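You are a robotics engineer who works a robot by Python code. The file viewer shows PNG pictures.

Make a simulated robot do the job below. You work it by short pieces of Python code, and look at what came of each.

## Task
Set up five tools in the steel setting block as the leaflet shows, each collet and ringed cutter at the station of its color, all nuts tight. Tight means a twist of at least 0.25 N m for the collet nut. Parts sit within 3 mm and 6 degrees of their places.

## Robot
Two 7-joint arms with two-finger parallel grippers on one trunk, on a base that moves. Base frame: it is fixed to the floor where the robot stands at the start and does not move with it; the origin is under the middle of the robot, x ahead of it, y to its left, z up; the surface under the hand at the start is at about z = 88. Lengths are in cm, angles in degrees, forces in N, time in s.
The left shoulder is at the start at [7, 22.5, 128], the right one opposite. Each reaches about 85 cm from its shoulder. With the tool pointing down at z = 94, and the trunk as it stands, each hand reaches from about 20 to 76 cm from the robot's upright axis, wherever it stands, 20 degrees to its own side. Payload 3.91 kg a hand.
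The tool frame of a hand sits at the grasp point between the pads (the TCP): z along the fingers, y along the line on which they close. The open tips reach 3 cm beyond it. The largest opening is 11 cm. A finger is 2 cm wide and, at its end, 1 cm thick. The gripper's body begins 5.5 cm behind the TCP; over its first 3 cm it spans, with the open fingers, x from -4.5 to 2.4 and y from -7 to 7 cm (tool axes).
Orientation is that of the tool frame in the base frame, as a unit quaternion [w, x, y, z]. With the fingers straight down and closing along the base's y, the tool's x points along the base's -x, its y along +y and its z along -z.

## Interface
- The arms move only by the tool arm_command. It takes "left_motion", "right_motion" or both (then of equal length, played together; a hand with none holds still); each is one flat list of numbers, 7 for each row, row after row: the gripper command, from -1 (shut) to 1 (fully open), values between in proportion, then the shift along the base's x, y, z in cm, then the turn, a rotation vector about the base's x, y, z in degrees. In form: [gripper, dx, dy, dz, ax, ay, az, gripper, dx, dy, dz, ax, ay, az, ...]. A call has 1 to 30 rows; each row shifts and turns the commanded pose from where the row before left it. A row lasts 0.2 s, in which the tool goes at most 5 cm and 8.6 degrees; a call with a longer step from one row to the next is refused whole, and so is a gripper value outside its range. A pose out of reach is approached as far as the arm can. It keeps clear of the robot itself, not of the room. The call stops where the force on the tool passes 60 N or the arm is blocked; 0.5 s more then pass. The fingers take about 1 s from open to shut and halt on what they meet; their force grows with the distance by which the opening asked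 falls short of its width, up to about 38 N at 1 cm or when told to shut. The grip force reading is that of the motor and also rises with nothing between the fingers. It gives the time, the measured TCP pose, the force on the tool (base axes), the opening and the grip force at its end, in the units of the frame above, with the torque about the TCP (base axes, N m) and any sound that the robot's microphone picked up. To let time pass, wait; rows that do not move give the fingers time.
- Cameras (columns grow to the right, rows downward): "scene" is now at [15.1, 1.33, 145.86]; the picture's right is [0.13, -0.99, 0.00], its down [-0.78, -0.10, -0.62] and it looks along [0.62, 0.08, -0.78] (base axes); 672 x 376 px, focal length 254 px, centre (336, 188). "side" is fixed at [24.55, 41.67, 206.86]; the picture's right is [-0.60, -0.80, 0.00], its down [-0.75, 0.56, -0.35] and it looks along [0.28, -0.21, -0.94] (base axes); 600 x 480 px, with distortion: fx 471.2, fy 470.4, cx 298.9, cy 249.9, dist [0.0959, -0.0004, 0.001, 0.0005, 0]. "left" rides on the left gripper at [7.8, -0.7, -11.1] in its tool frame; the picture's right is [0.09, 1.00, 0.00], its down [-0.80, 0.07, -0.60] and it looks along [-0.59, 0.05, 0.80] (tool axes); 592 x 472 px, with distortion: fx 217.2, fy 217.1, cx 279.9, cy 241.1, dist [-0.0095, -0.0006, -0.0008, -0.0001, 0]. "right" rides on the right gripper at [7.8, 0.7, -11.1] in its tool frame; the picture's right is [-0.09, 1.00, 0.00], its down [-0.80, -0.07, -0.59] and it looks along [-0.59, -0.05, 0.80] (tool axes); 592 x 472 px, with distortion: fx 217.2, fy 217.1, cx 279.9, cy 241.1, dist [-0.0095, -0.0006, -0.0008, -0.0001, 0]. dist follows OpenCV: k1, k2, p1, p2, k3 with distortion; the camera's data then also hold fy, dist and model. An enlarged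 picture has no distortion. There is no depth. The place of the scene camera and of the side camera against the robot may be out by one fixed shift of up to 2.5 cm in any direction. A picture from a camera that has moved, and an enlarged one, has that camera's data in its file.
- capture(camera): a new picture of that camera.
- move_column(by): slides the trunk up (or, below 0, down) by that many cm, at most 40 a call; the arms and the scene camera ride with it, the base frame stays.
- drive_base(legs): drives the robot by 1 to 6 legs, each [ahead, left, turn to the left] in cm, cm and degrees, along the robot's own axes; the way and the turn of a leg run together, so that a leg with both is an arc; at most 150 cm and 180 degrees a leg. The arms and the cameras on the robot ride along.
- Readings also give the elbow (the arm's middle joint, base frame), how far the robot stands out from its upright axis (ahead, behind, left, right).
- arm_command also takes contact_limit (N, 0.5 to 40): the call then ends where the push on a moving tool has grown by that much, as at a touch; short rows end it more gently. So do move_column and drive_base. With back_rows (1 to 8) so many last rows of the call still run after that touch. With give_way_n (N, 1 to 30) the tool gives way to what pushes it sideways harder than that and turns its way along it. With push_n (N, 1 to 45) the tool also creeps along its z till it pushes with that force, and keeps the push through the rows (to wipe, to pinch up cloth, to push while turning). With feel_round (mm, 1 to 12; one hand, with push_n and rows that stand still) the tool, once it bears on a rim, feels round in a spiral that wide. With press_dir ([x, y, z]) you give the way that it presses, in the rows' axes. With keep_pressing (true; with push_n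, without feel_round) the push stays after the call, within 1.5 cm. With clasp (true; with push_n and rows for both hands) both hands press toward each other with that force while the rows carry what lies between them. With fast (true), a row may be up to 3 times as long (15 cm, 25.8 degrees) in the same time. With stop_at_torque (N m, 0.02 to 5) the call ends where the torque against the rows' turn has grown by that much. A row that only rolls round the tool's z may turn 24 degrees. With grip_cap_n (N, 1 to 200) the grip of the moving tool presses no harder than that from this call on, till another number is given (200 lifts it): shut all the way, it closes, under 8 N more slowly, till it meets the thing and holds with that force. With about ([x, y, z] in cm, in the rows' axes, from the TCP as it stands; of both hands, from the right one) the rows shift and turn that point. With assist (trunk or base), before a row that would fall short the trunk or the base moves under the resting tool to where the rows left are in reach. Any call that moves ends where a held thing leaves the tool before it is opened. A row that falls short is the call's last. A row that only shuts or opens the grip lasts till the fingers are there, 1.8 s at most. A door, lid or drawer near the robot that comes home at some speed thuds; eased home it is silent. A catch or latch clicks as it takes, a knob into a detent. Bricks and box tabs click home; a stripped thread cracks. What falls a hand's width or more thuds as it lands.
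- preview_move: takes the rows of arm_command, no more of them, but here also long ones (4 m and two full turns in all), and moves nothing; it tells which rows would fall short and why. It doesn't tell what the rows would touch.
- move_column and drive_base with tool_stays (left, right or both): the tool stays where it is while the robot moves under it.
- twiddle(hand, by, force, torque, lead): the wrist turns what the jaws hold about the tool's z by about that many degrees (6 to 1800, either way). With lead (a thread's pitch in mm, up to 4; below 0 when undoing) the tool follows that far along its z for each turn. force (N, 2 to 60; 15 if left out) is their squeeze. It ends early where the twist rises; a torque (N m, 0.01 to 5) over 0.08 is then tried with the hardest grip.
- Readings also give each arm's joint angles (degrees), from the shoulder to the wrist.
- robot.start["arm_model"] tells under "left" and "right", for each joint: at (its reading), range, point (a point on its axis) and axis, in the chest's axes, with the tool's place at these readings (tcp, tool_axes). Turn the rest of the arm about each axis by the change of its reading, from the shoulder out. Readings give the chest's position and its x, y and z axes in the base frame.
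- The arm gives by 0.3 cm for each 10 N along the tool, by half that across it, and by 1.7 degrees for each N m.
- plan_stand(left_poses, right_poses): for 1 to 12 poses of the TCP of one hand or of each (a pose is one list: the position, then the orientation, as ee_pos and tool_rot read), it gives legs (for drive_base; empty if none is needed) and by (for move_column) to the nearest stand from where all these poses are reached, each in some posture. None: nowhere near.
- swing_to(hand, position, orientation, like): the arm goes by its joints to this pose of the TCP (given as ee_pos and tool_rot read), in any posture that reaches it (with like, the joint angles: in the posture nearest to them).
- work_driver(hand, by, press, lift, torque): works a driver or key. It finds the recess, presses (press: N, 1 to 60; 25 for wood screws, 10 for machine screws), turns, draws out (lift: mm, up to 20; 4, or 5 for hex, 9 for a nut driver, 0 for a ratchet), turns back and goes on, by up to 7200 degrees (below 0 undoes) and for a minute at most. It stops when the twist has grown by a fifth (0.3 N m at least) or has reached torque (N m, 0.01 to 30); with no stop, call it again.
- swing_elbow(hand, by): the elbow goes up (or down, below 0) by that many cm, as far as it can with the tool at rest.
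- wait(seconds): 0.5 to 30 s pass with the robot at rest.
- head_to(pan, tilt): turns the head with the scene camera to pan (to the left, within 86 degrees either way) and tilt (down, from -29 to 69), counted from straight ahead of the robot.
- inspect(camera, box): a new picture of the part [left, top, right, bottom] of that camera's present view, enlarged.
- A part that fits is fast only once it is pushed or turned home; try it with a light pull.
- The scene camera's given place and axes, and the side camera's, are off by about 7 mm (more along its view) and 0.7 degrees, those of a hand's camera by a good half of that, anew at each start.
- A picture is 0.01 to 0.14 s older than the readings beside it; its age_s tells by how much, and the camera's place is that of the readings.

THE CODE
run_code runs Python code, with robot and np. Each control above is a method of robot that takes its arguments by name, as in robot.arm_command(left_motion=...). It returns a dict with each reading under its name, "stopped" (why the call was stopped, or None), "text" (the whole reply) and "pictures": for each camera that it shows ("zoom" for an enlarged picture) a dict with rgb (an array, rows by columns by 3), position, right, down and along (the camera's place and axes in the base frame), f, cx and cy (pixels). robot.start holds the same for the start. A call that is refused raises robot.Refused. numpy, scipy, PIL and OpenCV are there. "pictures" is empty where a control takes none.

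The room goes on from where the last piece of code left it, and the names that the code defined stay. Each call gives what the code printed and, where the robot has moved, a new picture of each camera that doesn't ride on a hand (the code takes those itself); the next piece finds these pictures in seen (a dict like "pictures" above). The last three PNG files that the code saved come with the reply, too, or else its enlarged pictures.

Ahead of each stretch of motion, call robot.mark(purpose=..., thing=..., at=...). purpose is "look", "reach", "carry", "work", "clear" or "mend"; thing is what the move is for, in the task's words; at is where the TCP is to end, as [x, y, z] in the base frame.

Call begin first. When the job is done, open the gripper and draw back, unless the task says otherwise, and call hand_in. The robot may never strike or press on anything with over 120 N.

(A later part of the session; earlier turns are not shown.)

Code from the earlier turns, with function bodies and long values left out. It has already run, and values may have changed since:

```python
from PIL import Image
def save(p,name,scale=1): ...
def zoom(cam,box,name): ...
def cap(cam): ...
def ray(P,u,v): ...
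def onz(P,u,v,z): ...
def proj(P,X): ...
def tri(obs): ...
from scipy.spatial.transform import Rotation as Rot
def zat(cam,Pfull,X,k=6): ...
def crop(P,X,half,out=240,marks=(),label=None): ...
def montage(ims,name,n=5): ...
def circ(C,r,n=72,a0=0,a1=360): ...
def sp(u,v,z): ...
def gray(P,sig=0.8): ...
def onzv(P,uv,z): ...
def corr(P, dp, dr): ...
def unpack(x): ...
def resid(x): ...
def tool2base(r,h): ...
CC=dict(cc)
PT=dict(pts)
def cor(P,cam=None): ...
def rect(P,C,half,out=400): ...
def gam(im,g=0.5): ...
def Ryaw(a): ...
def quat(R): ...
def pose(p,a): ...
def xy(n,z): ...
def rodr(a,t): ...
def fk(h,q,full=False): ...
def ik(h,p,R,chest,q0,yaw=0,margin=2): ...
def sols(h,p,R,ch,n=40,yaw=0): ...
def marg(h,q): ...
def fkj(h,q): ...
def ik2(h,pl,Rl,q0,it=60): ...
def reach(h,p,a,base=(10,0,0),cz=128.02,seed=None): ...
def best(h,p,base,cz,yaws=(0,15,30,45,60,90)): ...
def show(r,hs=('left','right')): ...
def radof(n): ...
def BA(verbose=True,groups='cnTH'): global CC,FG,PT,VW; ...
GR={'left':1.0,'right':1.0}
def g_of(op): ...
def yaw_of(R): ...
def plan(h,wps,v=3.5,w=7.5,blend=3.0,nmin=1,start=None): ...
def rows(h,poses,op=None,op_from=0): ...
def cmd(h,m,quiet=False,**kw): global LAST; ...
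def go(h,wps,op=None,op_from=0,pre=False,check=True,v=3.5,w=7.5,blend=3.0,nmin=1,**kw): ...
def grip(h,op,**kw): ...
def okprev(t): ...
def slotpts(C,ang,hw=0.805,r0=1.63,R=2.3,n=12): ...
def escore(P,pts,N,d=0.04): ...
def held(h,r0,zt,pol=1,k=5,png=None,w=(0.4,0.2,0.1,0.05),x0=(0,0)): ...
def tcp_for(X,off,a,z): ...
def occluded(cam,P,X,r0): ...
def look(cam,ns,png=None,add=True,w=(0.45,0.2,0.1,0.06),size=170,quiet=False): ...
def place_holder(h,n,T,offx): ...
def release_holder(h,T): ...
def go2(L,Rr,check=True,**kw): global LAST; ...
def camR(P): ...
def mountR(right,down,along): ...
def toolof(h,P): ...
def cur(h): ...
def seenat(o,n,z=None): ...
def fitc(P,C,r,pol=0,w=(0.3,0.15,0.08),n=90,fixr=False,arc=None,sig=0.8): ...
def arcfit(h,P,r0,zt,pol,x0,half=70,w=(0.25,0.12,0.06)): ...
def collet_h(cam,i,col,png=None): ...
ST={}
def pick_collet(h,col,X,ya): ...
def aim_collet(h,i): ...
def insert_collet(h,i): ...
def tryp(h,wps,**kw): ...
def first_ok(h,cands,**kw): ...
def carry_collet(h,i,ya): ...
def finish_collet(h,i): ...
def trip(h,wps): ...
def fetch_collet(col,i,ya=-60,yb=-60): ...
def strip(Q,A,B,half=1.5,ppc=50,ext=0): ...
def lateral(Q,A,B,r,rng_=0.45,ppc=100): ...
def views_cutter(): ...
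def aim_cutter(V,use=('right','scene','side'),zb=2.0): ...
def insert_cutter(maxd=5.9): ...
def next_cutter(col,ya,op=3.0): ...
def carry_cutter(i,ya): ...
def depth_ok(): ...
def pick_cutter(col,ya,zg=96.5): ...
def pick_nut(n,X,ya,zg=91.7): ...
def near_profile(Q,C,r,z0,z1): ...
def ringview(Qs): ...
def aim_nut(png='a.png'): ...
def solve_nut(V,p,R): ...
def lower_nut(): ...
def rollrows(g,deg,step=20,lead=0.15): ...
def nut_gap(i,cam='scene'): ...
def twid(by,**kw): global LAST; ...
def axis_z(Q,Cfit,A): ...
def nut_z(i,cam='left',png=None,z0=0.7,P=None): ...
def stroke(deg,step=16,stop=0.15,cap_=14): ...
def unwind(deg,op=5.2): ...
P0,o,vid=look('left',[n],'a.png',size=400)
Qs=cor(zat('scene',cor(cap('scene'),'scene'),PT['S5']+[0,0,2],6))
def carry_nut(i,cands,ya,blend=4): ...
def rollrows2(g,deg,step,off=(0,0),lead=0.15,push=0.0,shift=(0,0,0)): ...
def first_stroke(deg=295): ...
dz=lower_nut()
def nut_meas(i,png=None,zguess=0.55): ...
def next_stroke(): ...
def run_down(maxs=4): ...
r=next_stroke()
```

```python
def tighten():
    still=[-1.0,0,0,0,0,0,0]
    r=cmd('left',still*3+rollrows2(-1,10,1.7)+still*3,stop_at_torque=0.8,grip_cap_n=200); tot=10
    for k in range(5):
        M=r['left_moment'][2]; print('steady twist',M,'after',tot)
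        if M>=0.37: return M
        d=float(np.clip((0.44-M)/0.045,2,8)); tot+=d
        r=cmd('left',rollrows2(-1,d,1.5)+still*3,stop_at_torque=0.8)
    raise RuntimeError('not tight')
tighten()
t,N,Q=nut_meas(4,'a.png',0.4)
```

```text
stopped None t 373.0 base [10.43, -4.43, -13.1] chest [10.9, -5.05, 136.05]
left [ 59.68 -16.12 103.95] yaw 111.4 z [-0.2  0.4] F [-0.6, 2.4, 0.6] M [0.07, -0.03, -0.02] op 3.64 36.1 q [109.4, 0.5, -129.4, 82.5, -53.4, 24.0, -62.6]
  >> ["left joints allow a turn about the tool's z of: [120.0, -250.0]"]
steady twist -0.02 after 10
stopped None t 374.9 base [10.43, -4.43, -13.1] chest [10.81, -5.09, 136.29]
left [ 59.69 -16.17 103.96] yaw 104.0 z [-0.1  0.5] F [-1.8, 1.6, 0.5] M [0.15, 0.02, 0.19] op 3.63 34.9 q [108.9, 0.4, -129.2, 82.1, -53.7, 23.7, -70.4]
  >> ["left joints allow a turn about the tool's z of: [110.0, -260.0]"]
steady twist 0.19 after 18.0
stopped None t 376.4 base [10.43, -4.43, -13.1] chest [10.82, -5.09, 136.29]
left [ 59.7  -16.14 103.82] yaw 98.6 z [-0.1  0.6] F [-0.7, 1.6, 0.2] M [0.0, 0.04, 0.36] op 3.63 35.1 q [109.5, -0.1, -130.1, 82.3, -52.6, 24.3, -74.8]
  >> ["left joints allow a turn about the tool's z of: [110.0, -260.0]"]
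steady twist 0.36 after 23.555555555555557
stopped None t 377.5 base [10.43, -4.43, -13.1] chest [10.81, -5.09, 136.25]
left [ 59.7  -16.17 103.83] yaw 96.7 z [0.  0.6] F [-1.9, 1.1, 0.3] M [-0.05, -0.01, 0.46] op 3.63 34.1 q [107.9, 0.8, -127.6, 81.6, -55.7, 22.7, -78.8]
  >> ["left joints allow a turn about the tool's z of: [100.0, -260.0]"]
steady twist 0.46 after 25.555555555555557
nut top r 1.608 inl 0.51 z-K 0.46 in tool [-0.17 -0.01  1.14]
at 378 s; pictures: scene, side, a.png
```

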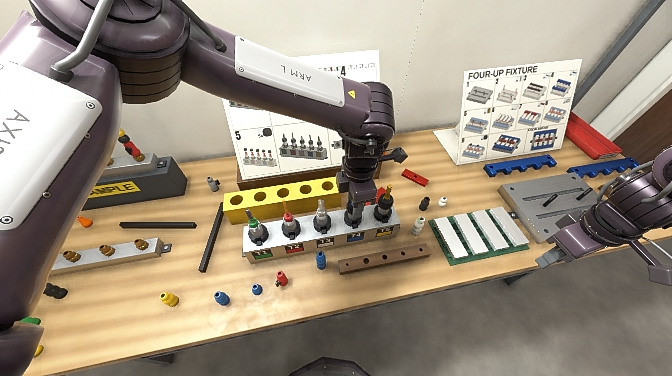

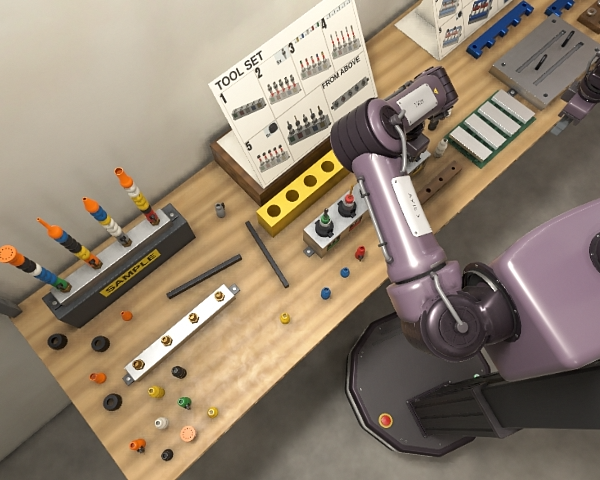

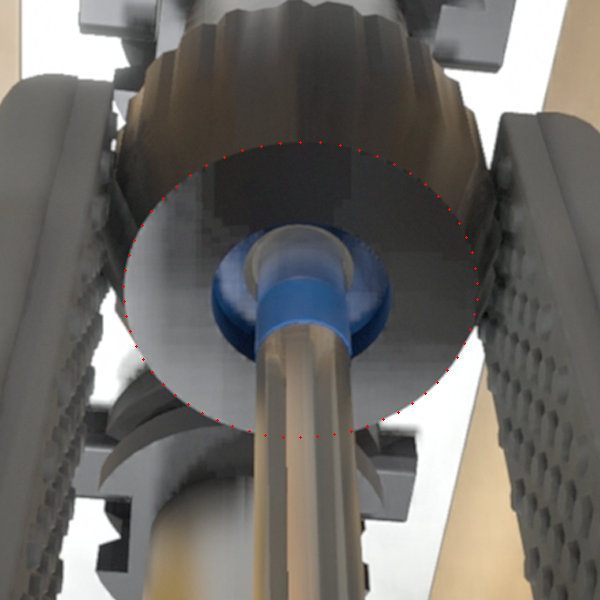

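```python
def track(base,wps,q0,cz=136):
    q=np.array(q0,float); Rc=Rot.from_euler('z',base[2],degrees=True).as_matrix(); ch=np.array([base[0],base[1],0])+Rc@np.array([0.6,0.0,cz]); out=[]
    prev=wps[0]
    for w_ in wps[1:]:
        n=int(np.linalg.norm(np.array(w_[0])-prev[0])/4)+1; worst=99
        for s_ in np.linspace(0,1,n+1)[1:]:
            p=np.array(prev[0])*(1-s_)+np.array(w_[0])*s_; a=prev[1]*(1-s_)+w_[1]*s_
            q,e=ik2('left',Rc.T@(p-ch),Rc.T@Ryaw(a),q,it=22); worst=min(worst,marg('left',q) if e<0.1 else -e)
        out.append((round(worst),np.round(q[:6]).astype(int).tolist())); prev=w_
    return out
for base in ((15,19,-24),(15,17,-20),(14,20,-27),(15,10,-12)):
    print(base)
    for n,ya,i in (('n3',-40,3),('n4',-10,2),('n5',-84,1)):
        w=[(xy('K%d'%i,113),-40),(xy('K%d'%i,104),-40),(xy('K%d'%i,113),-40),((57,18,113),-40),((58,32,100),-40),(xy(n,99),ya),(xy(n,91.7),ya)]
        o_=track(base,w,[110,10,-120,85,-65,20,120]); print('  ',n,[x[0] for x in o_],o_[0][1],o_[-1][1])
Ps=zoom('scene',[100,240,620,376],'a.png')
```

```text
(15, 19, -24)
   n3 [13, 14, 14, 15, 10, 26] [100, -9, -119, 65, -66, 21] [76, 111, -121, 86, -47, 8]
   n4 [14, 15, 14, 15, 11, 23] [102, 7, -118, 88, -64, 14] [81, 89, -121, 68, -52, 14]
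   n5 [15, 14, 15, 15, 12, 16] [105, 21, -119, 105, -64, 8] [61, 63, -127, 18, -43, 49]
(15, 17, -20)
   n3 [12, 13, 16, 15, 11, 27] [100, -11, -119, 66, -66, 21] [77, 106, -120, 82, -48, 9]
   n4 [15, 16, 16, 15, 12, 24] [103, 5, -118, 88, -64, 14] [81, 82, -122, 63, -52, 16]
   n5 [15, 16, 17, 15, 9, 6] [105, 19, -119, 105, -63, 8] [59, 56, -141, 11, -25, 60]
(14, 20, -27)
   n3 [13, 15, 14, 15, 10, 25] [100, -6, -120, 64, -66, 22] [76, 114, -122, 87, -46, 8]
   n4 [14, 15, 14, 15, 11, 24] [103, 9, -118, 87, -64, 14] [79, 91, -121, 68, -51, 14]
   n5 [15, 14, 15, 15, 11, 17] [105, 24, -120, 104, -64, 8] [59, 66, -124, 19, -43, 49]
(15, 10, -12)
   n3 [14, 15, 18, 15, 11, 24] [102, -9, -118, 75, -64, 19] [79, 90, -122, 65, -50, 17]
   n4 [16, 18, 18, 15, 15, 24] [104, 6, -118, 93, -63, 13] [74, 64, -122, 37, -53, 29]
   n5 [16, 18, 18, 15, -4, -4] [107, 20, -121, 108, -62, 8] [58, 50, -147, 2, -11, 63]
at 378 s; pictures: a.png
```

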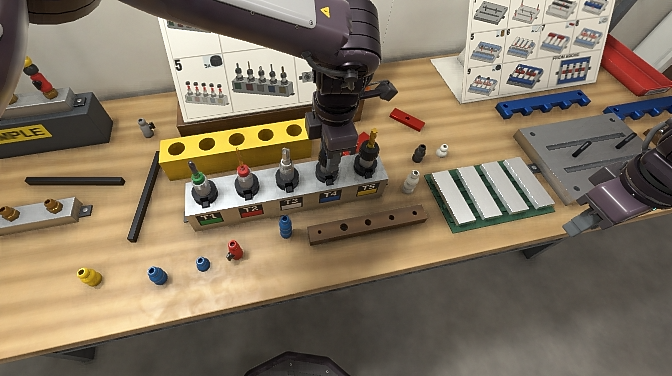

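```python
def leave(i,back,up=9.5):
    p,R=cur('left'); g=g_of(5.4)
    robot.mark(purpose='clear',thing='collet nut at T%d'%i,at=[float(x) for x in p+[0,0,up]])
    try:
        m=[g,0,0,0,0,0,0]+rollrows2(g,-back,20,lead=0,shift=(0,0,up)) if back>60 else None
        if m is None: m=[g,0,0,0,0,0,0]+rows('left',plan('left',[(p+[0,0,up],yaw_of(R)+back)],v=2.5),5.4)
        pv=robot.preview_move(left_motion=m)['text']; assert pv.startswith('every'),pv
        return cmd('left',m)
    except robot.Refused as ex:
        print('refused',ex); raise
r=leave(4,223)
robot.mark(purpose='reach',thing='third collet nut',at=[float(x) for x in xy('n3',91.8)])
assert cur('left')[0][2]>112.8
r=robot.drive_base(legs=[[-4.5,26.4,-12.9]]); LAST=r; show(r)
_=look('scene',['n3','n4','n5'],add=False)
P0,o,vid=look('left',['n3','n4','n5']); save(P0,'a.png',1.4)
for i in (4,5):
    Qs=cor(zat('scene',cor(cap('scene'),'scene'),PT['S%d'%i]+[0,0,2],6)); print(i,nut_gap(i)[0])
save(Qs,'b.png',1.3)
```

```text
refused row 2 steps farther than a row can; nothing moved
Traceback (most recent call last):
  File "code95", line 11, in <module>
    r=leave(4,223)
  File "code95", line 8, in leave
    return cmd('left',m)
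  File "code21", line 41, in cmd
    r=robot.arm_command(**{h+'_motion':m},**kw); LAST=r; GR[h]=m[-7]
Refused: row 2 steps farther than a row can; nothing moved
at 378 s; pictures: scene, side
```

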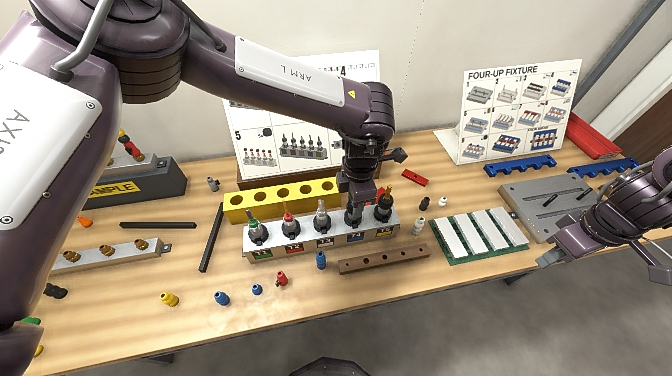

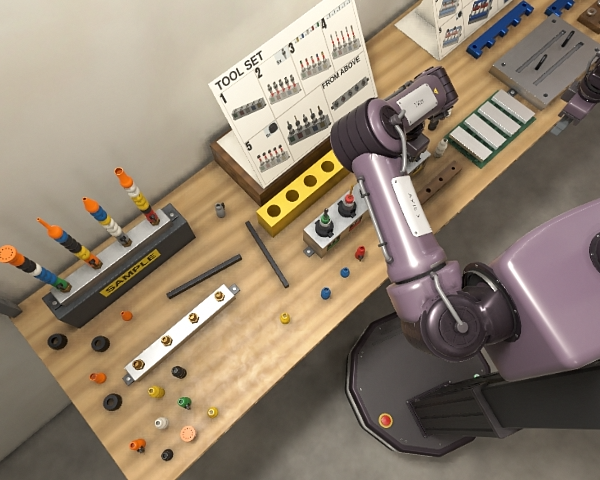

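```python
def leave(i,back,up=9.6):
    p,R=cur('left'); g=g_of(5.4)
    robot.mark(purpose='clear',thing='collet nut at T%d'%i,at=[float(x) for x in p+[0,0,up]])
    GR['left']=g
    m=[g,0,0,0,0,0,0]+rows('left',plan('left',[(p+[0,0,up],yaw_of(R)+back)],v=2.5,w=8.2),5.4)
    pv=robot.preview_move(left_motion=m)['text']; assert pv.startswith('every'),pv
    return cmd('left',m)
r=leave(4,70)
robot.mark(purpose='reach',thing='third collet nut',at=[float(x) for x in xy('n3',91.8)])
assert cur('left')[0][2]>112.8
r=robot.drive_base(legs=[[-4.5,26.4,-12.9]]); LAST=r; show(r)
_=look('scene',['n3','n4','n5'],add=False)
Qs=cor(zat('scene',cor(cap('scene'),'scene'),PT['S4']+[0,0,2],5)); save(Qs,'b.png',1.3)
```

```text
stopped None t 381.5 base [10.43, -4.43, -13.1] chest [10.83, -5.12, 136.24]
left [ 59.89 -16.23 113.62] yaw 165.9 z [-0.1  0.2] F [-0.1, -0.7, -0.9] M [0.0, 0.0, -0.01] op 5.43 0.0 q [112.5, 6.6, -113.8, 82.9, -71.9, 24.5, -15.5]
  >> ["left joints allow a turn about the tool's z of: [180.0, -190.0]"]
stopped None t 384.0 base [14.95, 21.45, -25.6] chest [15.37, 21.24, 136.28]
left [ 60.49  -0.51 113.56] yaw 153.2 z [0.2 0.2] F [0.5, 0.2, 0.1] M [0.0, -0.01, -0.02] op 5.43 0.1 q [112.5, 6.5, -113.8, 82.9, -71.9, 24.5, -15.5]
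right [ 34.59 -33.7  105.26] yaw -0.8 z [0.3 0.2] F [0.4, 0.8, -0.5] M [-0.03, 0.01, 0.02] op 3.17 0.1 q [117.6, 76.2, -130.7, 104.8, -74.5, 2.8, 91.7]
scene n3 d [-0.3   0.34] r 0.815 e 0.008 inl 0.99 
scene n4 d [-0.29  0.34] r 0.812 e 0.007 inl 0.87 
scene n5 d [-0.28  0.34] r 0.814 e 0.010 inl 0.82
at 384 s; pictures: scene, side, b.png
```

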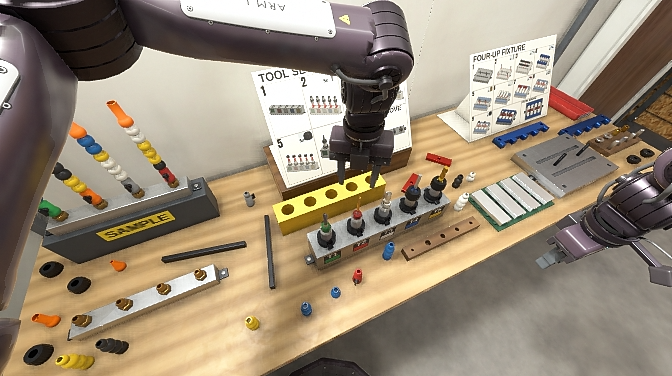

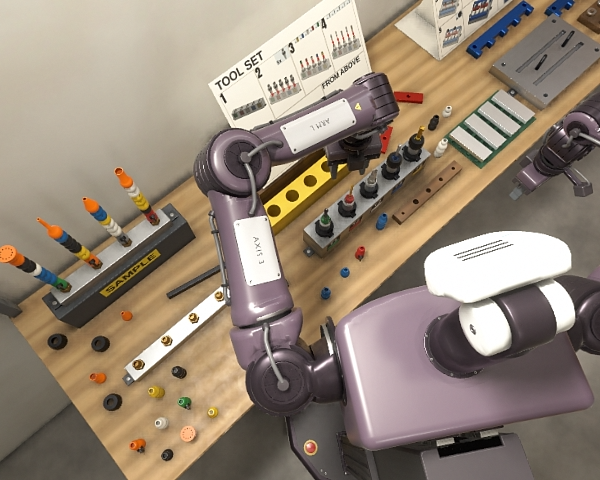

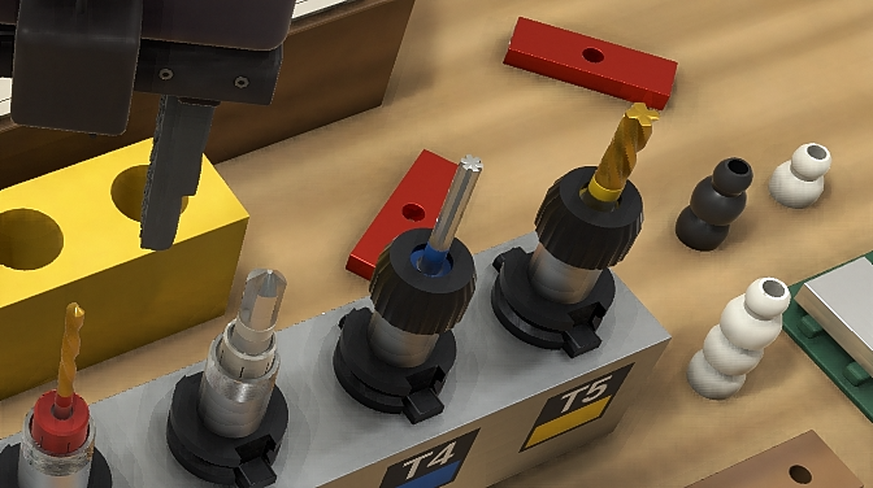

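```python
SSH=np.array([0.29,-0.34,0])
def cor(P,cam=None):
    cam=cam or P['cam']; Q=corr(P,CC[cam][:3],CC[cam][3:])
    if cam=='scene': Q['position']=Q['position']+SSH
    Q['cam']=cam; return Q
h='left'; n='n3'; ya=-40; p,R=cur(h)
bk=[(xy(n,91.8),ya),(xy(n,99.5),ya),((58,34,100),-40),((55,18,113.3),-40),((53,-4,113.5),-40),(xy('K3',111.3),-40),(xy('K3',104),-40)]
for via in ([((57,16,113.5),-170),((57,34,101),-125),((55,55,100),-75)],[((60,16,113.5),-170),((62,34,100),-125),((58,55,99.5),-75)]):
    c=[(np.array(v_,float),a_) for v_,a_ in via]+[(xy(n,99.5),ya-3),(xy(n,95),ya)]
    a=trip(h,c+bk); b=tryp(h,c,v=4.3,w=8.3,blend=[3,4,4,3]); print(a,'|',b)
    if a.startswith('every') and b.startswith('every'): break
else: raise RuntimeError
r=go(h,c,v=4.3,w=8.3,blend=[3,4,4,3])
P0,o,vid=look('left',[n,'n4','n5'],'a.png',size=400); save(P0,'b.png',1.4)
p,R=cur('left'); X=seenat(o,n); print(p,X,R.T@(X-p))
```

```text
every row is in reach | every row is in reach
stopped None t 389.6 base [14.95, 21.44, -25.6] chest [15.24, 21.55, 136.07]
left [54.57 71.85 94.85] yaw -40.2 z [-0.3  0.2] F [-0.3, -0.3, 0.5] M [0.04, -0.02, 0.02] op 5.43 0.2 q [91.1, 122.0, -118.9, 92.6, -62.2, -1.9, 45.8]
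  >> ["left joints allow a turn about the tool's z of: [240.0, -130.0]"]
left n3 d [0.1  0.07] r 0.815 e 0.002 inl 0.99 
[54.69 71.95 94.89] [54.52 72.01 90.39] [ 0.13 -0.07  4.51]
at 390 s; pictures: scene, side, a.png, b.png
```

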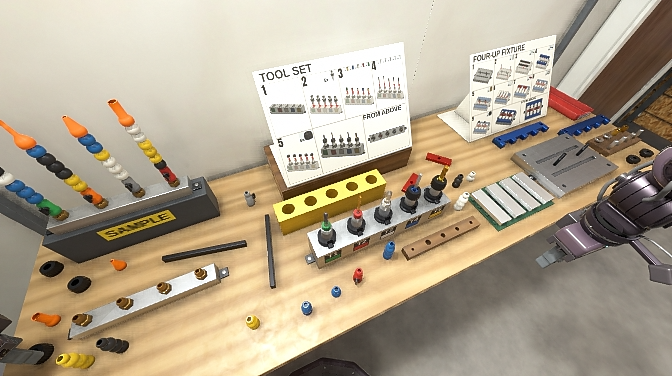

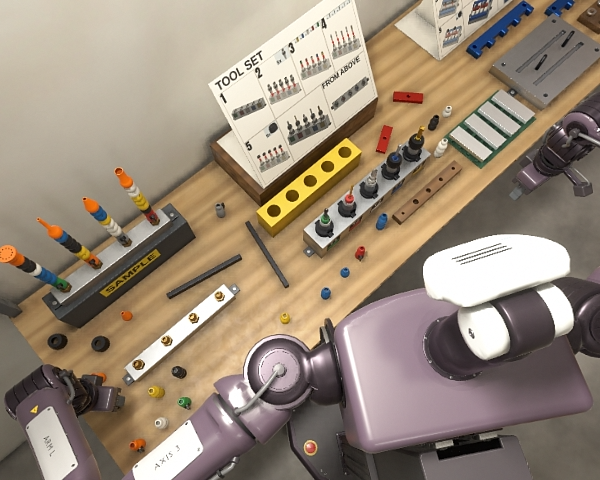

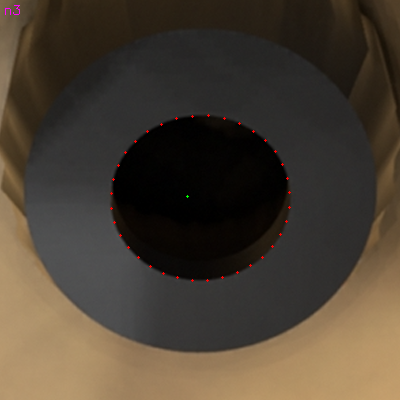

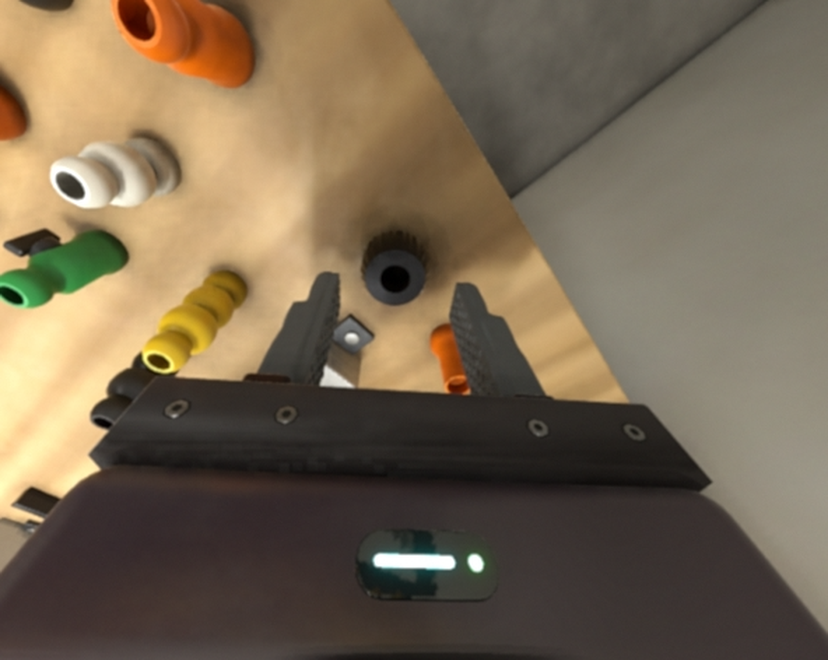

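```python
def pick_nut(n,X,ya,zg=91.8):
    h='left'
    r=go(h,[(np.array([X[0],X[1],93.8]),ya),(np.array([X[0],X[1],zg]),ya)],v=1.1,blend=0.3,check=False)
    p,R=cur(h); t,rr=held(h,0.815,p[2]-PT[n][2],1,w=(0.25,0.15,0.08,0.05),k=4)
    assert abs(t[1])<0.35 and abs(rr-0.815)<0.035
    if abs(t[0])>0.22:
        r=go(h,[(p+R@[t[0],t[1],0],ya)],check=False)
        p,R=cur(h); t,rr=held(h,0.815,p[2]-PT[n][2],1,w=(0.25,0.15,0.08,0.05),k=4)
    r=grip(h,0); assert 3.3<r[h+'_opening']<4.0
    p,R=cur(h); t,rr=held(h,0.815,t[2],1,w=(0.15,0.1,0.06,0.05),x0=(t[0],0),k=4,png='a.png')
    ST.clear(); ST.update(t=t,ya=ya,n=n)
pick_nut('n3',X,ya)
carry_nut(3,[(100,[((58,34,100.5),-40),((54,18,113.5),-40),((52.5,-4,113.5),-40)]),(99.5,[((58,34,100),-40),((55,18,113.3),-40),((53,-4,113.5),-40)]),(99.5,[((62,34,100),-40),((56,18,113.5),-40),((53,-4,113.5),-40)])],-40,blend=[3,4,4,3])
```

```text
stopped None t 390.9 base [14.95, 21.44, -25.6] chest [15.22, 21.56, 136.09]
left [54.41 71.9  91.87] yaw -39.9 z [ 0.2 -0.2] F [0.6, 0.8, -0.1] M [0.02, 0.01, 0.0] op 5.43 0.1 q [94.2, 120.4, -126.4, 89.7, -56.9, -1.8, 45.2]
  >> ["left joints allow a turn about the tool's z of: [240.0, -140.0]"]
held [0.01 0.06 1.46] r 0.811 e 0.002
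stopped None t 391.9 base [14.95, 21.44, -25.6] chest [15.21, 21.54, 136.1]
left [54.19 71.97 91.69] yaw -39.9 z [ 0.1 -0.1] F [0.4, 0.1, 1.9] M [0.0, 0.0, 0.01] op 3.61 37.7 q [94.1, 120.3, -126.4, 89.6, -56.9, -1.7, 45.2]
  >> ["left joints allow a turn about the tool's z of: [240.0, -140.0]"]
held [-0.07 -0.    1.46] r 0.812 e 0.002
every row is in reach | every row is in reach
stopped None t 397.9 base [14.95, 21.44, -25.6] chest [15.25, 20.98, 135.87]
left [ 58.83  -8.   111.14] yaw -39.9 z [ 0.1 -0.1] F [-0.2, 0.5, -1.6] M [0.01, -0.03, 0.0] op 3.61 38.1 q [108.3, -9.1, -116.5, 64.9, -70.2, 28.3, 150.7]
  >> ["left joints allow a turn about the tool's z of: [130.0, -30.0]"]
held [-0.1  -0.    1.46] r 0.792 e 0.006
in hand now [-0.1  -0.    1.46] at pick [-0.07 -0.    1.46]
hand view: collet [-0.02 -0.06  0.  ] e 0.003  nut-collet [-0.02 -0.02] tool tilt [ 0.21 -0.12]
scene nut-collet [ 0.09 -0.11] e 0.014 0.011 lateral: nut 0.035 cutter 0.010 (q 3.9) hand-view says 0.026 [-0.61 -0.79 -0.  ]
side nut-collet [ 0.04 -0.13] e 0.009 0.015 lateral: nut 0.040 cutter 0.025 (q 2.2) hand-view says 0.025 [-0.82 -0.58 -0.  ]
at 398 s; pictures: scene, side, c.png, a.png
```

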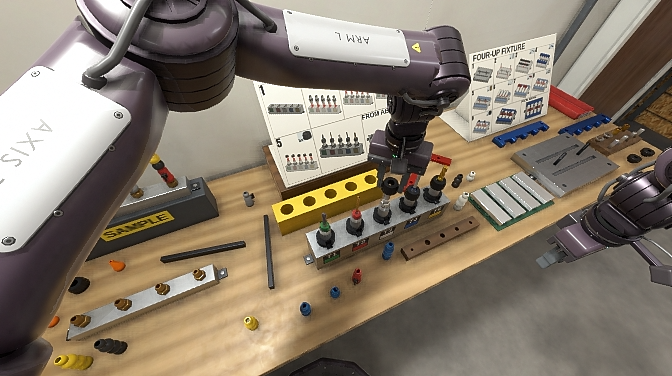

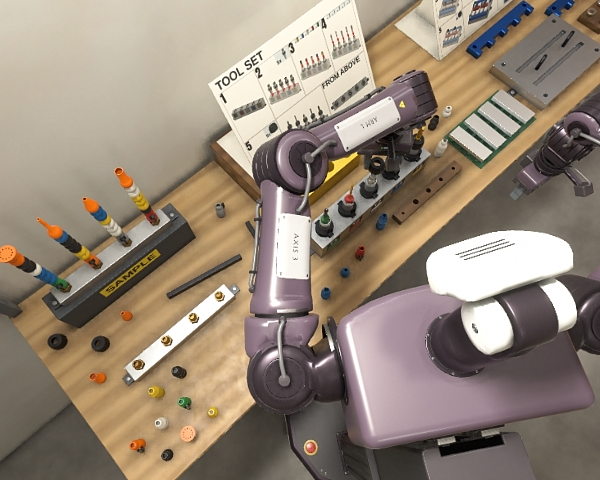

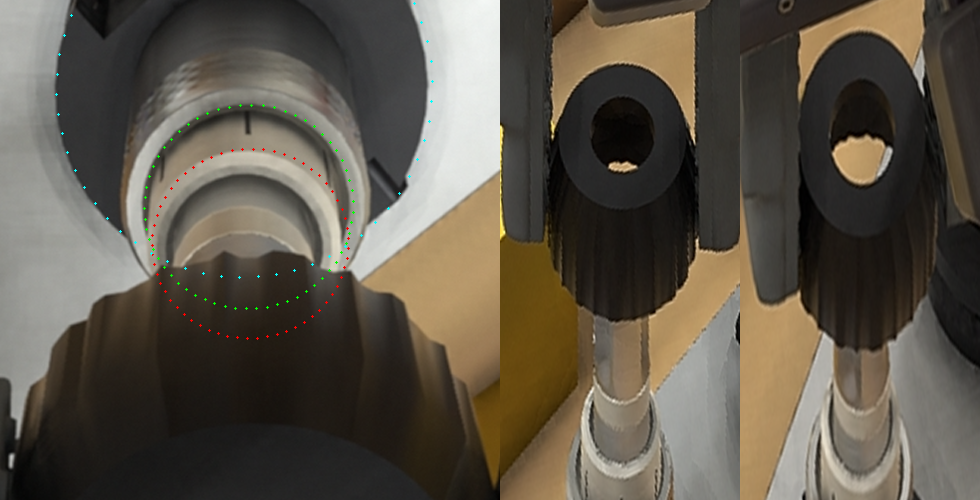

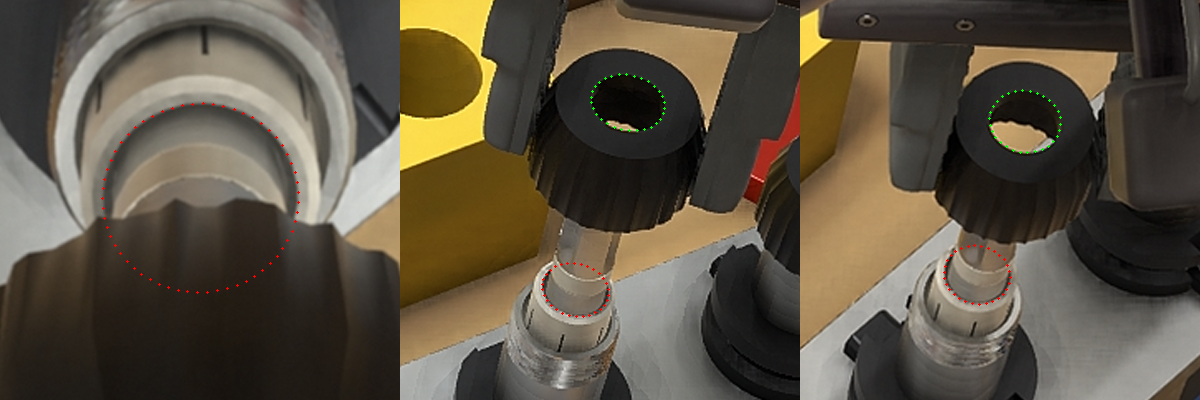

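```python
dz=lower_nut(); assert 0.15<dz<0.8
r=first_stroke(290)
```

```text
stopped stopped in row 16 (left hand): the force on the tool changed by as much as was asked; the commanded pose now lies on the row's line, as far along as the tool got t 401.8 base [14.95, 21.44, -25.6] chest [15.21, 20.95, 135.87]
left [ 58.77  -8.1  104.87] yaw -39.9 z [ 0.2 -0.1] F [-0.4, -0.4, -0.8] M [0.02, 0.0, 0.05] op 3.6 37.9 q [100.7, -10.2, -119.0, 62.1, -66.5, 23.0, 150.4]
  >> ["left joints allow a turn about the tool's z of: [120.0, -30.0]", "stopped in row 16 (left hand): the force on the tool changed by as much as was asked; the commanded pose now lies on the row's line, as far along as the tool got"]
nut bottom below holder top 0.37444946295975967
stopped None t 405.9 base [14.95, 21.44, -25.6] chest [15.1, 20.99, 136.04]
left [ 58.74  -8.09 104.76] yaw 30.0 z [ 0.1 -0.1] F [-0.2, -0.7, 2.9] M [-0.08, 0.02, 0.05] op 3.65 16.2 q [104.1, -12.0, -125.5, 64.0, -59.8, 28.3, -135.0]
  >> ["left joints allow a turn about the tool's z of: [50.0, -320.0]"]
turned 290.25991291757583
at 406 s; pictures: scene, side, b.png, a.png
```

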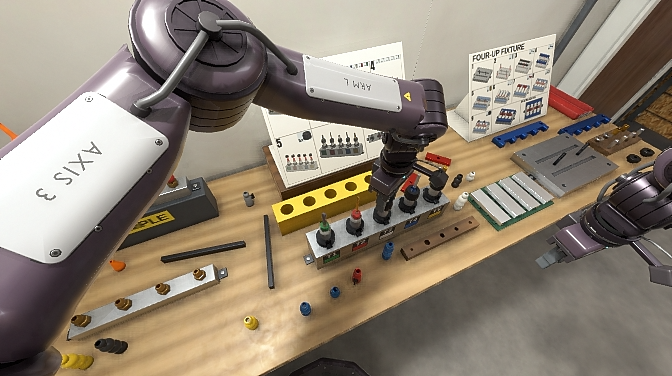

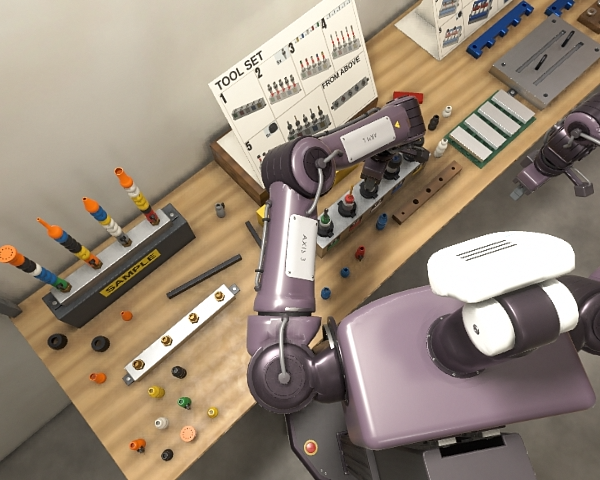

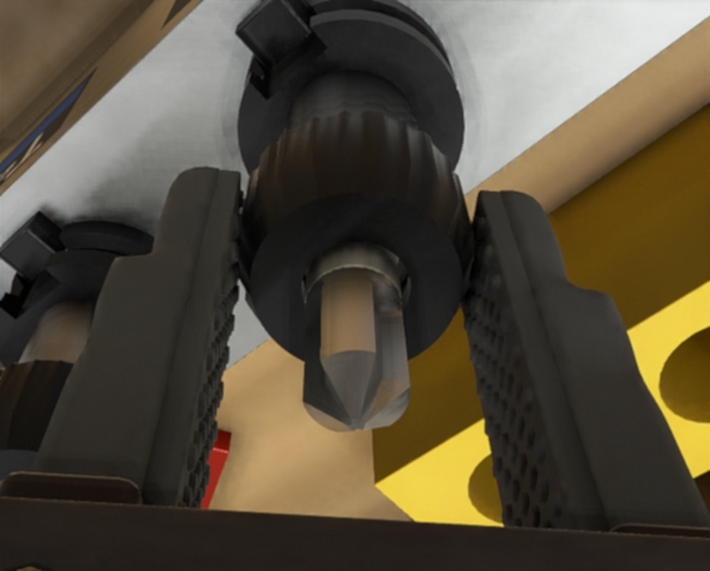

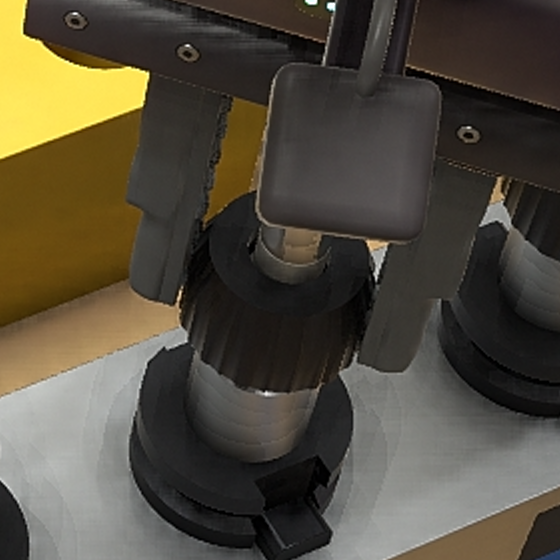

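```python
def tighten():
    still=[-1.0,0,0,0,0,0,0]; ya=yaw_of(cur('left')[1])
    r=cmd('left',still*3+rollrows2(-1,42,1.7),stop_at_torque=0.55,grip_cap_n=200)
    print('slow turn',(ya-yaw_of(cur('left')[1]))%360); d=4.0
    for k in range(4):
        r=cmd('left',rollrows2(-1,d,1.4)+still*3,stop_at_torque=0.8)
        M=r['left_moment'][2]; print('steady twist',M)
        if M>=0.37: return M
        d=float(np.clip((0.44-M)/0.04,2,8))
    raise RuntimeError('not tight')
r=run_down(4); assert r['stopped'] and 1000<ST['turned']<1250
tighten(); t,N,Q=nut_meas(3,'a.png',0.4)
```

```text
>> ["left joints allow a turn about the tool's z of: [170.0, -30.0]"]
nut top r 1.598 inl 0.53 z-K 0.71 in tool [-0.09  0.08  1.39]
stopped None t 417.3 base [14.95, 21.44, -25.6] chest [15.11, 21.07, 135.9]
left [ 58.86  -8.18 104.35] yaw 25.3 z [-0.   0.1] F [1.4, 1.7, 2.7] M [0.06, 0.01, 0.09] op 3.75 11.6 q [104.2, -12.5, -126.2, 63.5, -59.3, 29.1, -139.5]
  >> ["left joints allow a turn about the tool's z of: [50.0, -330.0]"]
turned 585.195718805406
  >> ["left joints allow a turn about the tool's z of: [170.0, -30.0]"]
nut top r 1.601 inl 0.47 z-K 0.61 in tool [ 0.03 -0.05  1.41]
stopped None t 426.9 base [14.95, 21.44, -25.6] chest [15.2, 20.8, 135.86]
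left [ 58.87  -8.1  104.22] yaw 25.1 z [0.1 0.1] F [2.2, -1.8, 2.3] M [-0.02, 0.0, 0.05] op 3.75 10.9 q [105.1, -12.6, -127.5, 64.5, -57.6, 29.8, -138.3]
  >> ["left joints allow a turn about the tool's z of: [50.0, -330.0]"]
turned 880.367963181187
  >> ["left joints allow a turn about the tool's z of: [160.0, -30.0]"]
nut top r 1.605 inl 0.45 z-K 0.52 in tool [-0.    0.01  1.29]
stopped stopped in row 17 (left hand): the torque grew by the amount asked; the commanded pose is now the measured one t 435.9 base [14.95, 21.44, -25.6] chest [15.16, 21.08, 136.12]
left [ 58.84  -8.21 104.17] yaw 101.9 z [-0.   0.2] F [-0.4, 1.2, 0.8] M [-0.01, 0.0, -0.05] op 3.66 11.4 q [101.8, -11.9, -123.7, 62.0, -62.2, 26.6, -65.3]
  >> ["left joints allow a turn about the tool's z of: [100.0, -250.0]", 'stopped in row 17 (left hand): the torque grew by the amount asked; the commanded pose is now the measured one']
turned 1098.4709587738487
stopped stopped in row 10 (left hand): the torque grew by the amount asked; the commanded pose is now the measured one t 439.0 base [14.95, 21.44, -25.6] chest [15.17, 21.04, 136.16]
left [ 58.87  -8.2  104.17] yaw 93.2 z [-0.1  0.2] F [-1.3, 0.1, 0.8] M [-0.07, -0.01, 0.0] op 3.61 36.4 q [101.5, -11.7, -123.2, 61.8, -62.7, 26.1, -74.6]
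  >> ["left joints allow a turn about the tool's z of: [100.0, -260.0]", 'stopped in row 10 (left hand): the torque grew by the amount asked; the commanded pose is now the measured one']
slow turn 8.737464388448743
stopped None t 441.0 base [14.95, 21.44, -25.6] chest [15.14, 21.03, 136.17]
left [ 58.88  -8.2  104.17] yaw 90.3 z [-0.2  0.2] F [-3.6, -0.5, -0.1] M [0.0, -0.01, 0.47] op 3.61 36.1 q [101.8, -11.8, -123.8, 62.0, -62.1, 26.7, -77.0]
  >> ["left joints allow a turn about the tool's z of: [100.0, -260.0]"]
steady twist 0.47
nut top r 1.598 inl 0.60 z-K 0.39 in tool [ 0.03 -0.    1.26]
at 441 s; pictures: scene, side, a.png
```

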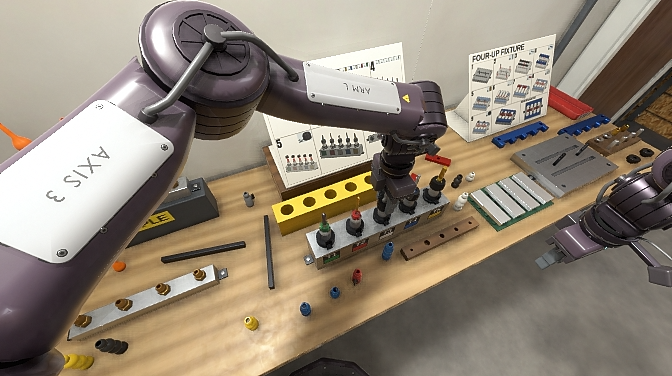

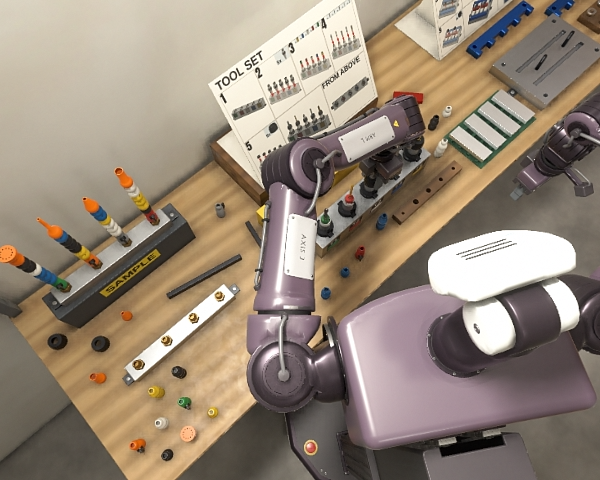

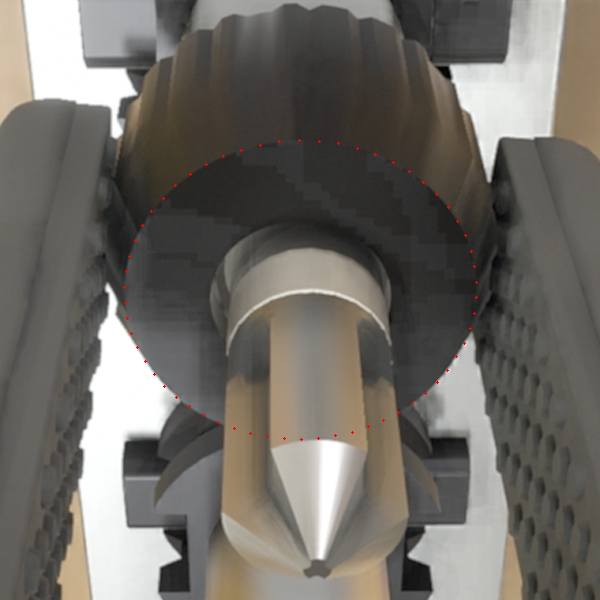

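```python
r=leave(3,70)
h='left'; n='n4'; ya=3; p,R=cur(h)
_=look('side',['n4','n5'],add=False)
bk=[(xy(n,91.8),ya),(xy(n,100),ya),((60,36,100.5),-25),((54,18,113.7),-30),((53,3,113.7),-30),(xy('K2',113.5),-30),(xy('K2',104),-30)]
for via in ([((57,16,113.5),-150),((58,36,101),-100),((62,56,100),-40)],[((60,16,113.5),-150),((62,34,100),-100),((63,56,100),-40)]):
    c=[(np.array(v_,float),a_) for v_,a_ in via]+[(xy(n,100),ya),(xy(n,95),ya)]
    a=trip(h,c+bk); b=tryp(h,c,v=4.3,w=8.3,blend=[3,4,4,2.5]); print(a,'|',b)
    if a.startswith('every') and b.startswith('every'): break
else: raise RuntimeError
robot.mark(purpose='reach',thing='fourth collet nut',at=[float(x) for x in xy(n,91.8)])
r=go(h,c,v=4.3,w=8.3,blend=[3,4,4,2.5])
P0,o,vid=look('left',[n,'n5'],'a.png',size=400); save(P0,'b.png',1.4); PN4=P0
p,R=cur('left'); X=seenat(o,n); print(p,X,R.T@(X-p))
```

```text
stopped None t 444.3 base [14.95, 21.44, -25.6] chest [15.21, 21.05, 136.29]
left [ 59.03  -8.1  113.76] yaw 159.3 z [0.  0.1] F [-0.1, -0.3, -0.1] M [0.01, -0.03, -0.01] op 5.38 0.2 q [110.6, -9.4, -115.5, 63.7, -72.7, 30.7, -11.7]
  >> ["left joints allow a turn about the tool's z of: [130.0, -190.0]"]
side n4 d [0.01 0.  ] r 0.804 e 0.012 inl 0.50 REJ
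side n5 d [-0.   -0.01] r 0.813 e 0.009 inl 0.63 
every row is in reach | every row is in reach
stopped None t 450.8 base [14.95, 21.44, -25.6] chest [15.21, 21.51, 136.42]
left [68.01 67.77 94.79] yaw 2.6 z [ 0.  -0.1] F [0.0, 0.1, 1.3] M [-0.01, -0.04, 0.02] op 5.38 0.1 q [95.3, 96.2, -125.4, 75.6, -60.4, 6.8, 99.6]
  >> ["left joints allow a turn about the tool's z of: [270.0, -70.0]"]
left n4 d [ 0.04 -0.05] r 0.815 e 0.003 inl 0.63 
left n5 d [0.26 0.18] r 0.806 e 0.031 inl 0.28 REJ
[68.08 67.72 94.85] [68.1  67.77 90.39] [-0.03  0.06  4.46]
at 451 s; pictures: scene, side, a.png, b.png
```

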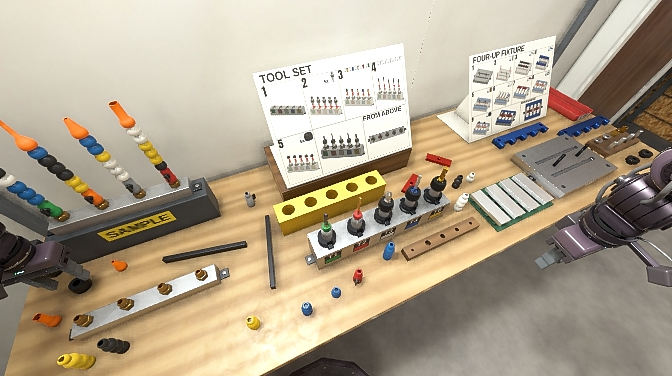

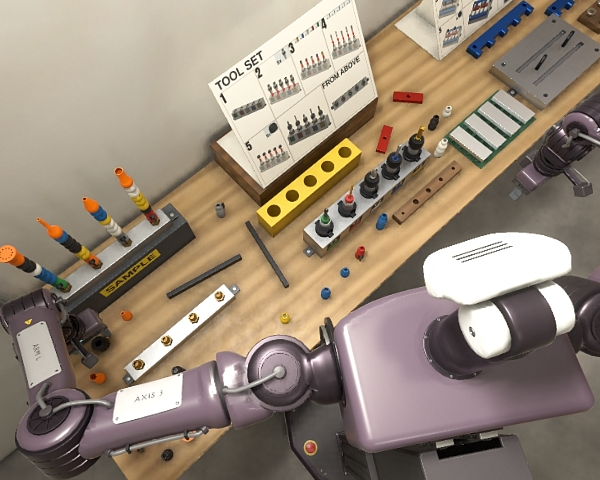

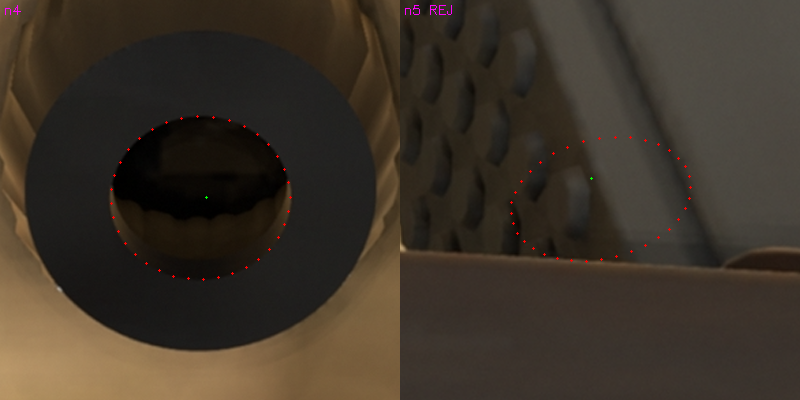

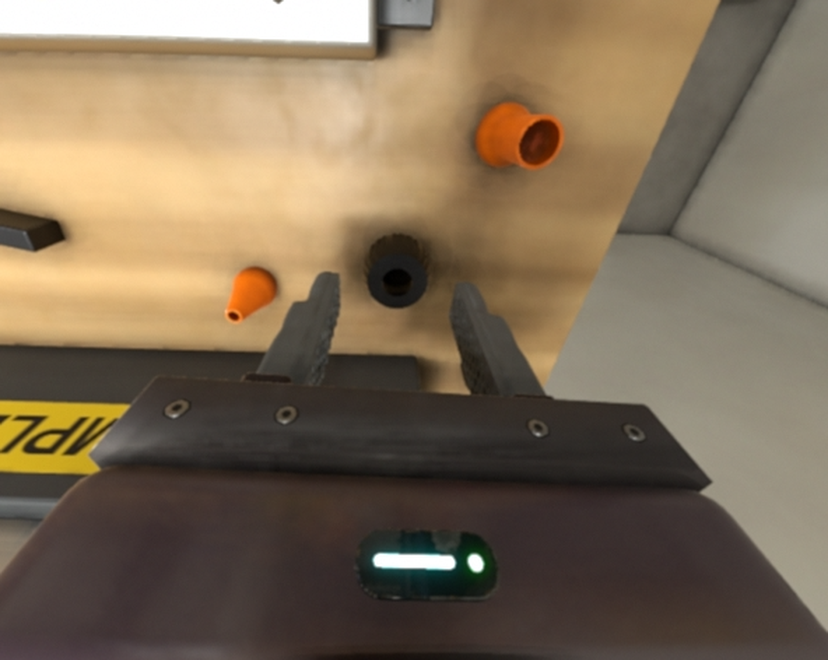

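```python
print('sample corner on bench',onz(cor(PN4),417/1.4,358/1.4,87.97))
pick_nut('n4',X,ya,91.85)
carry_nut(2,[(100,[((60,36,100.5),-25),((54,18,114),-30),((52.5,3,114),-30)]),(99.5,[((62,34,100),-30),((56,18,114),-35),((53,3,114),-35)])],-30,blend=[3,4,4,3])
```

```text
sample corner on bench [75.09 70.26 87.97]
stopped None t 452.5 base [14.95, 21.44, -25.6] chest [15.23, 21.51, 136.42]
left [68.03 67.87 91.77] yaw 3.1 z [-0.   0.3] F [-0.3, 0.3, 0.1] M [-0.02, 0.01, -0.01] op 5.38 0.1 q [91.3, 92.2, -130.2, 73.5, -52.1, 10.0, 103.6]
  >> ["left joints allow a turn about the tool's z of: [270.0, -60.0]"]
held [-0.06 -0.06  1.46] r 0.815 e 0.004
stopped None t 453.7 base [14.95, 21.44, -25.6] chest [15.23, 21.51, 136.42]
left [68.07 67.91 91.77] yaw 3.1 z [-0.1  0.2] F [-1.0, -0.4, 1.0] M [0.0, -0.03, -0.01] op 3.62 38.3 q [91.1, 91.9, -130.2, 73.1, -52.2, 10.3, 103.6]
  >> ["left joints allow a turn about the tool's z of: [270.0, -70.0]"]
held [-0.05  0.    1.46] r 0.815 e 0.003
every row is in reach | every row is in reach
stopped None t 459.1 base [14.95, 21.44, -25.6] chest [15.32, 21.14, 136.26]
left [ 57.91  -0.31 113.54] yaw -29.8 z [ 0.3 -0.2] F [0.4, 0.0, -1.3] M [-0.02, -0.01, 0.02] op 3.62 37.9 q [111.2, 7.9, -110.5, 88.1, -72.9, 21.0, 165.6]
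  >> ["left joints allow a turn about the tool's z of: [360.0, -10.0]"]
held [-0.09  0.01  1.46] r 0.790 e 0.007
in hand now [-0.09  0.01  1.46] at pick [-0.05  0.    1.46]
hand view: collet [-0.03  0.04  0.  ] e 0.002  nut-collet [-0.05 -0.15] tool tilt [ 0.27 -0.25]
scene nut-collet [-0.01 -0.18] e 0.009 0.010 lateral: nut 0.158 cutter -0.015 (q 3.6) hand-view says 0.154 [-0.47 -0.88 -0.  ]
side nut-collet [-0.03 -0.2 ] e 0.009 0.015 lateral: nut 0.154 cutter 0.015 (q 3.6) hand-view says 0.133 [-0.77 -0.63 -0.  ]
at 459 s; pictures: scene, side, c.png, a.png
```

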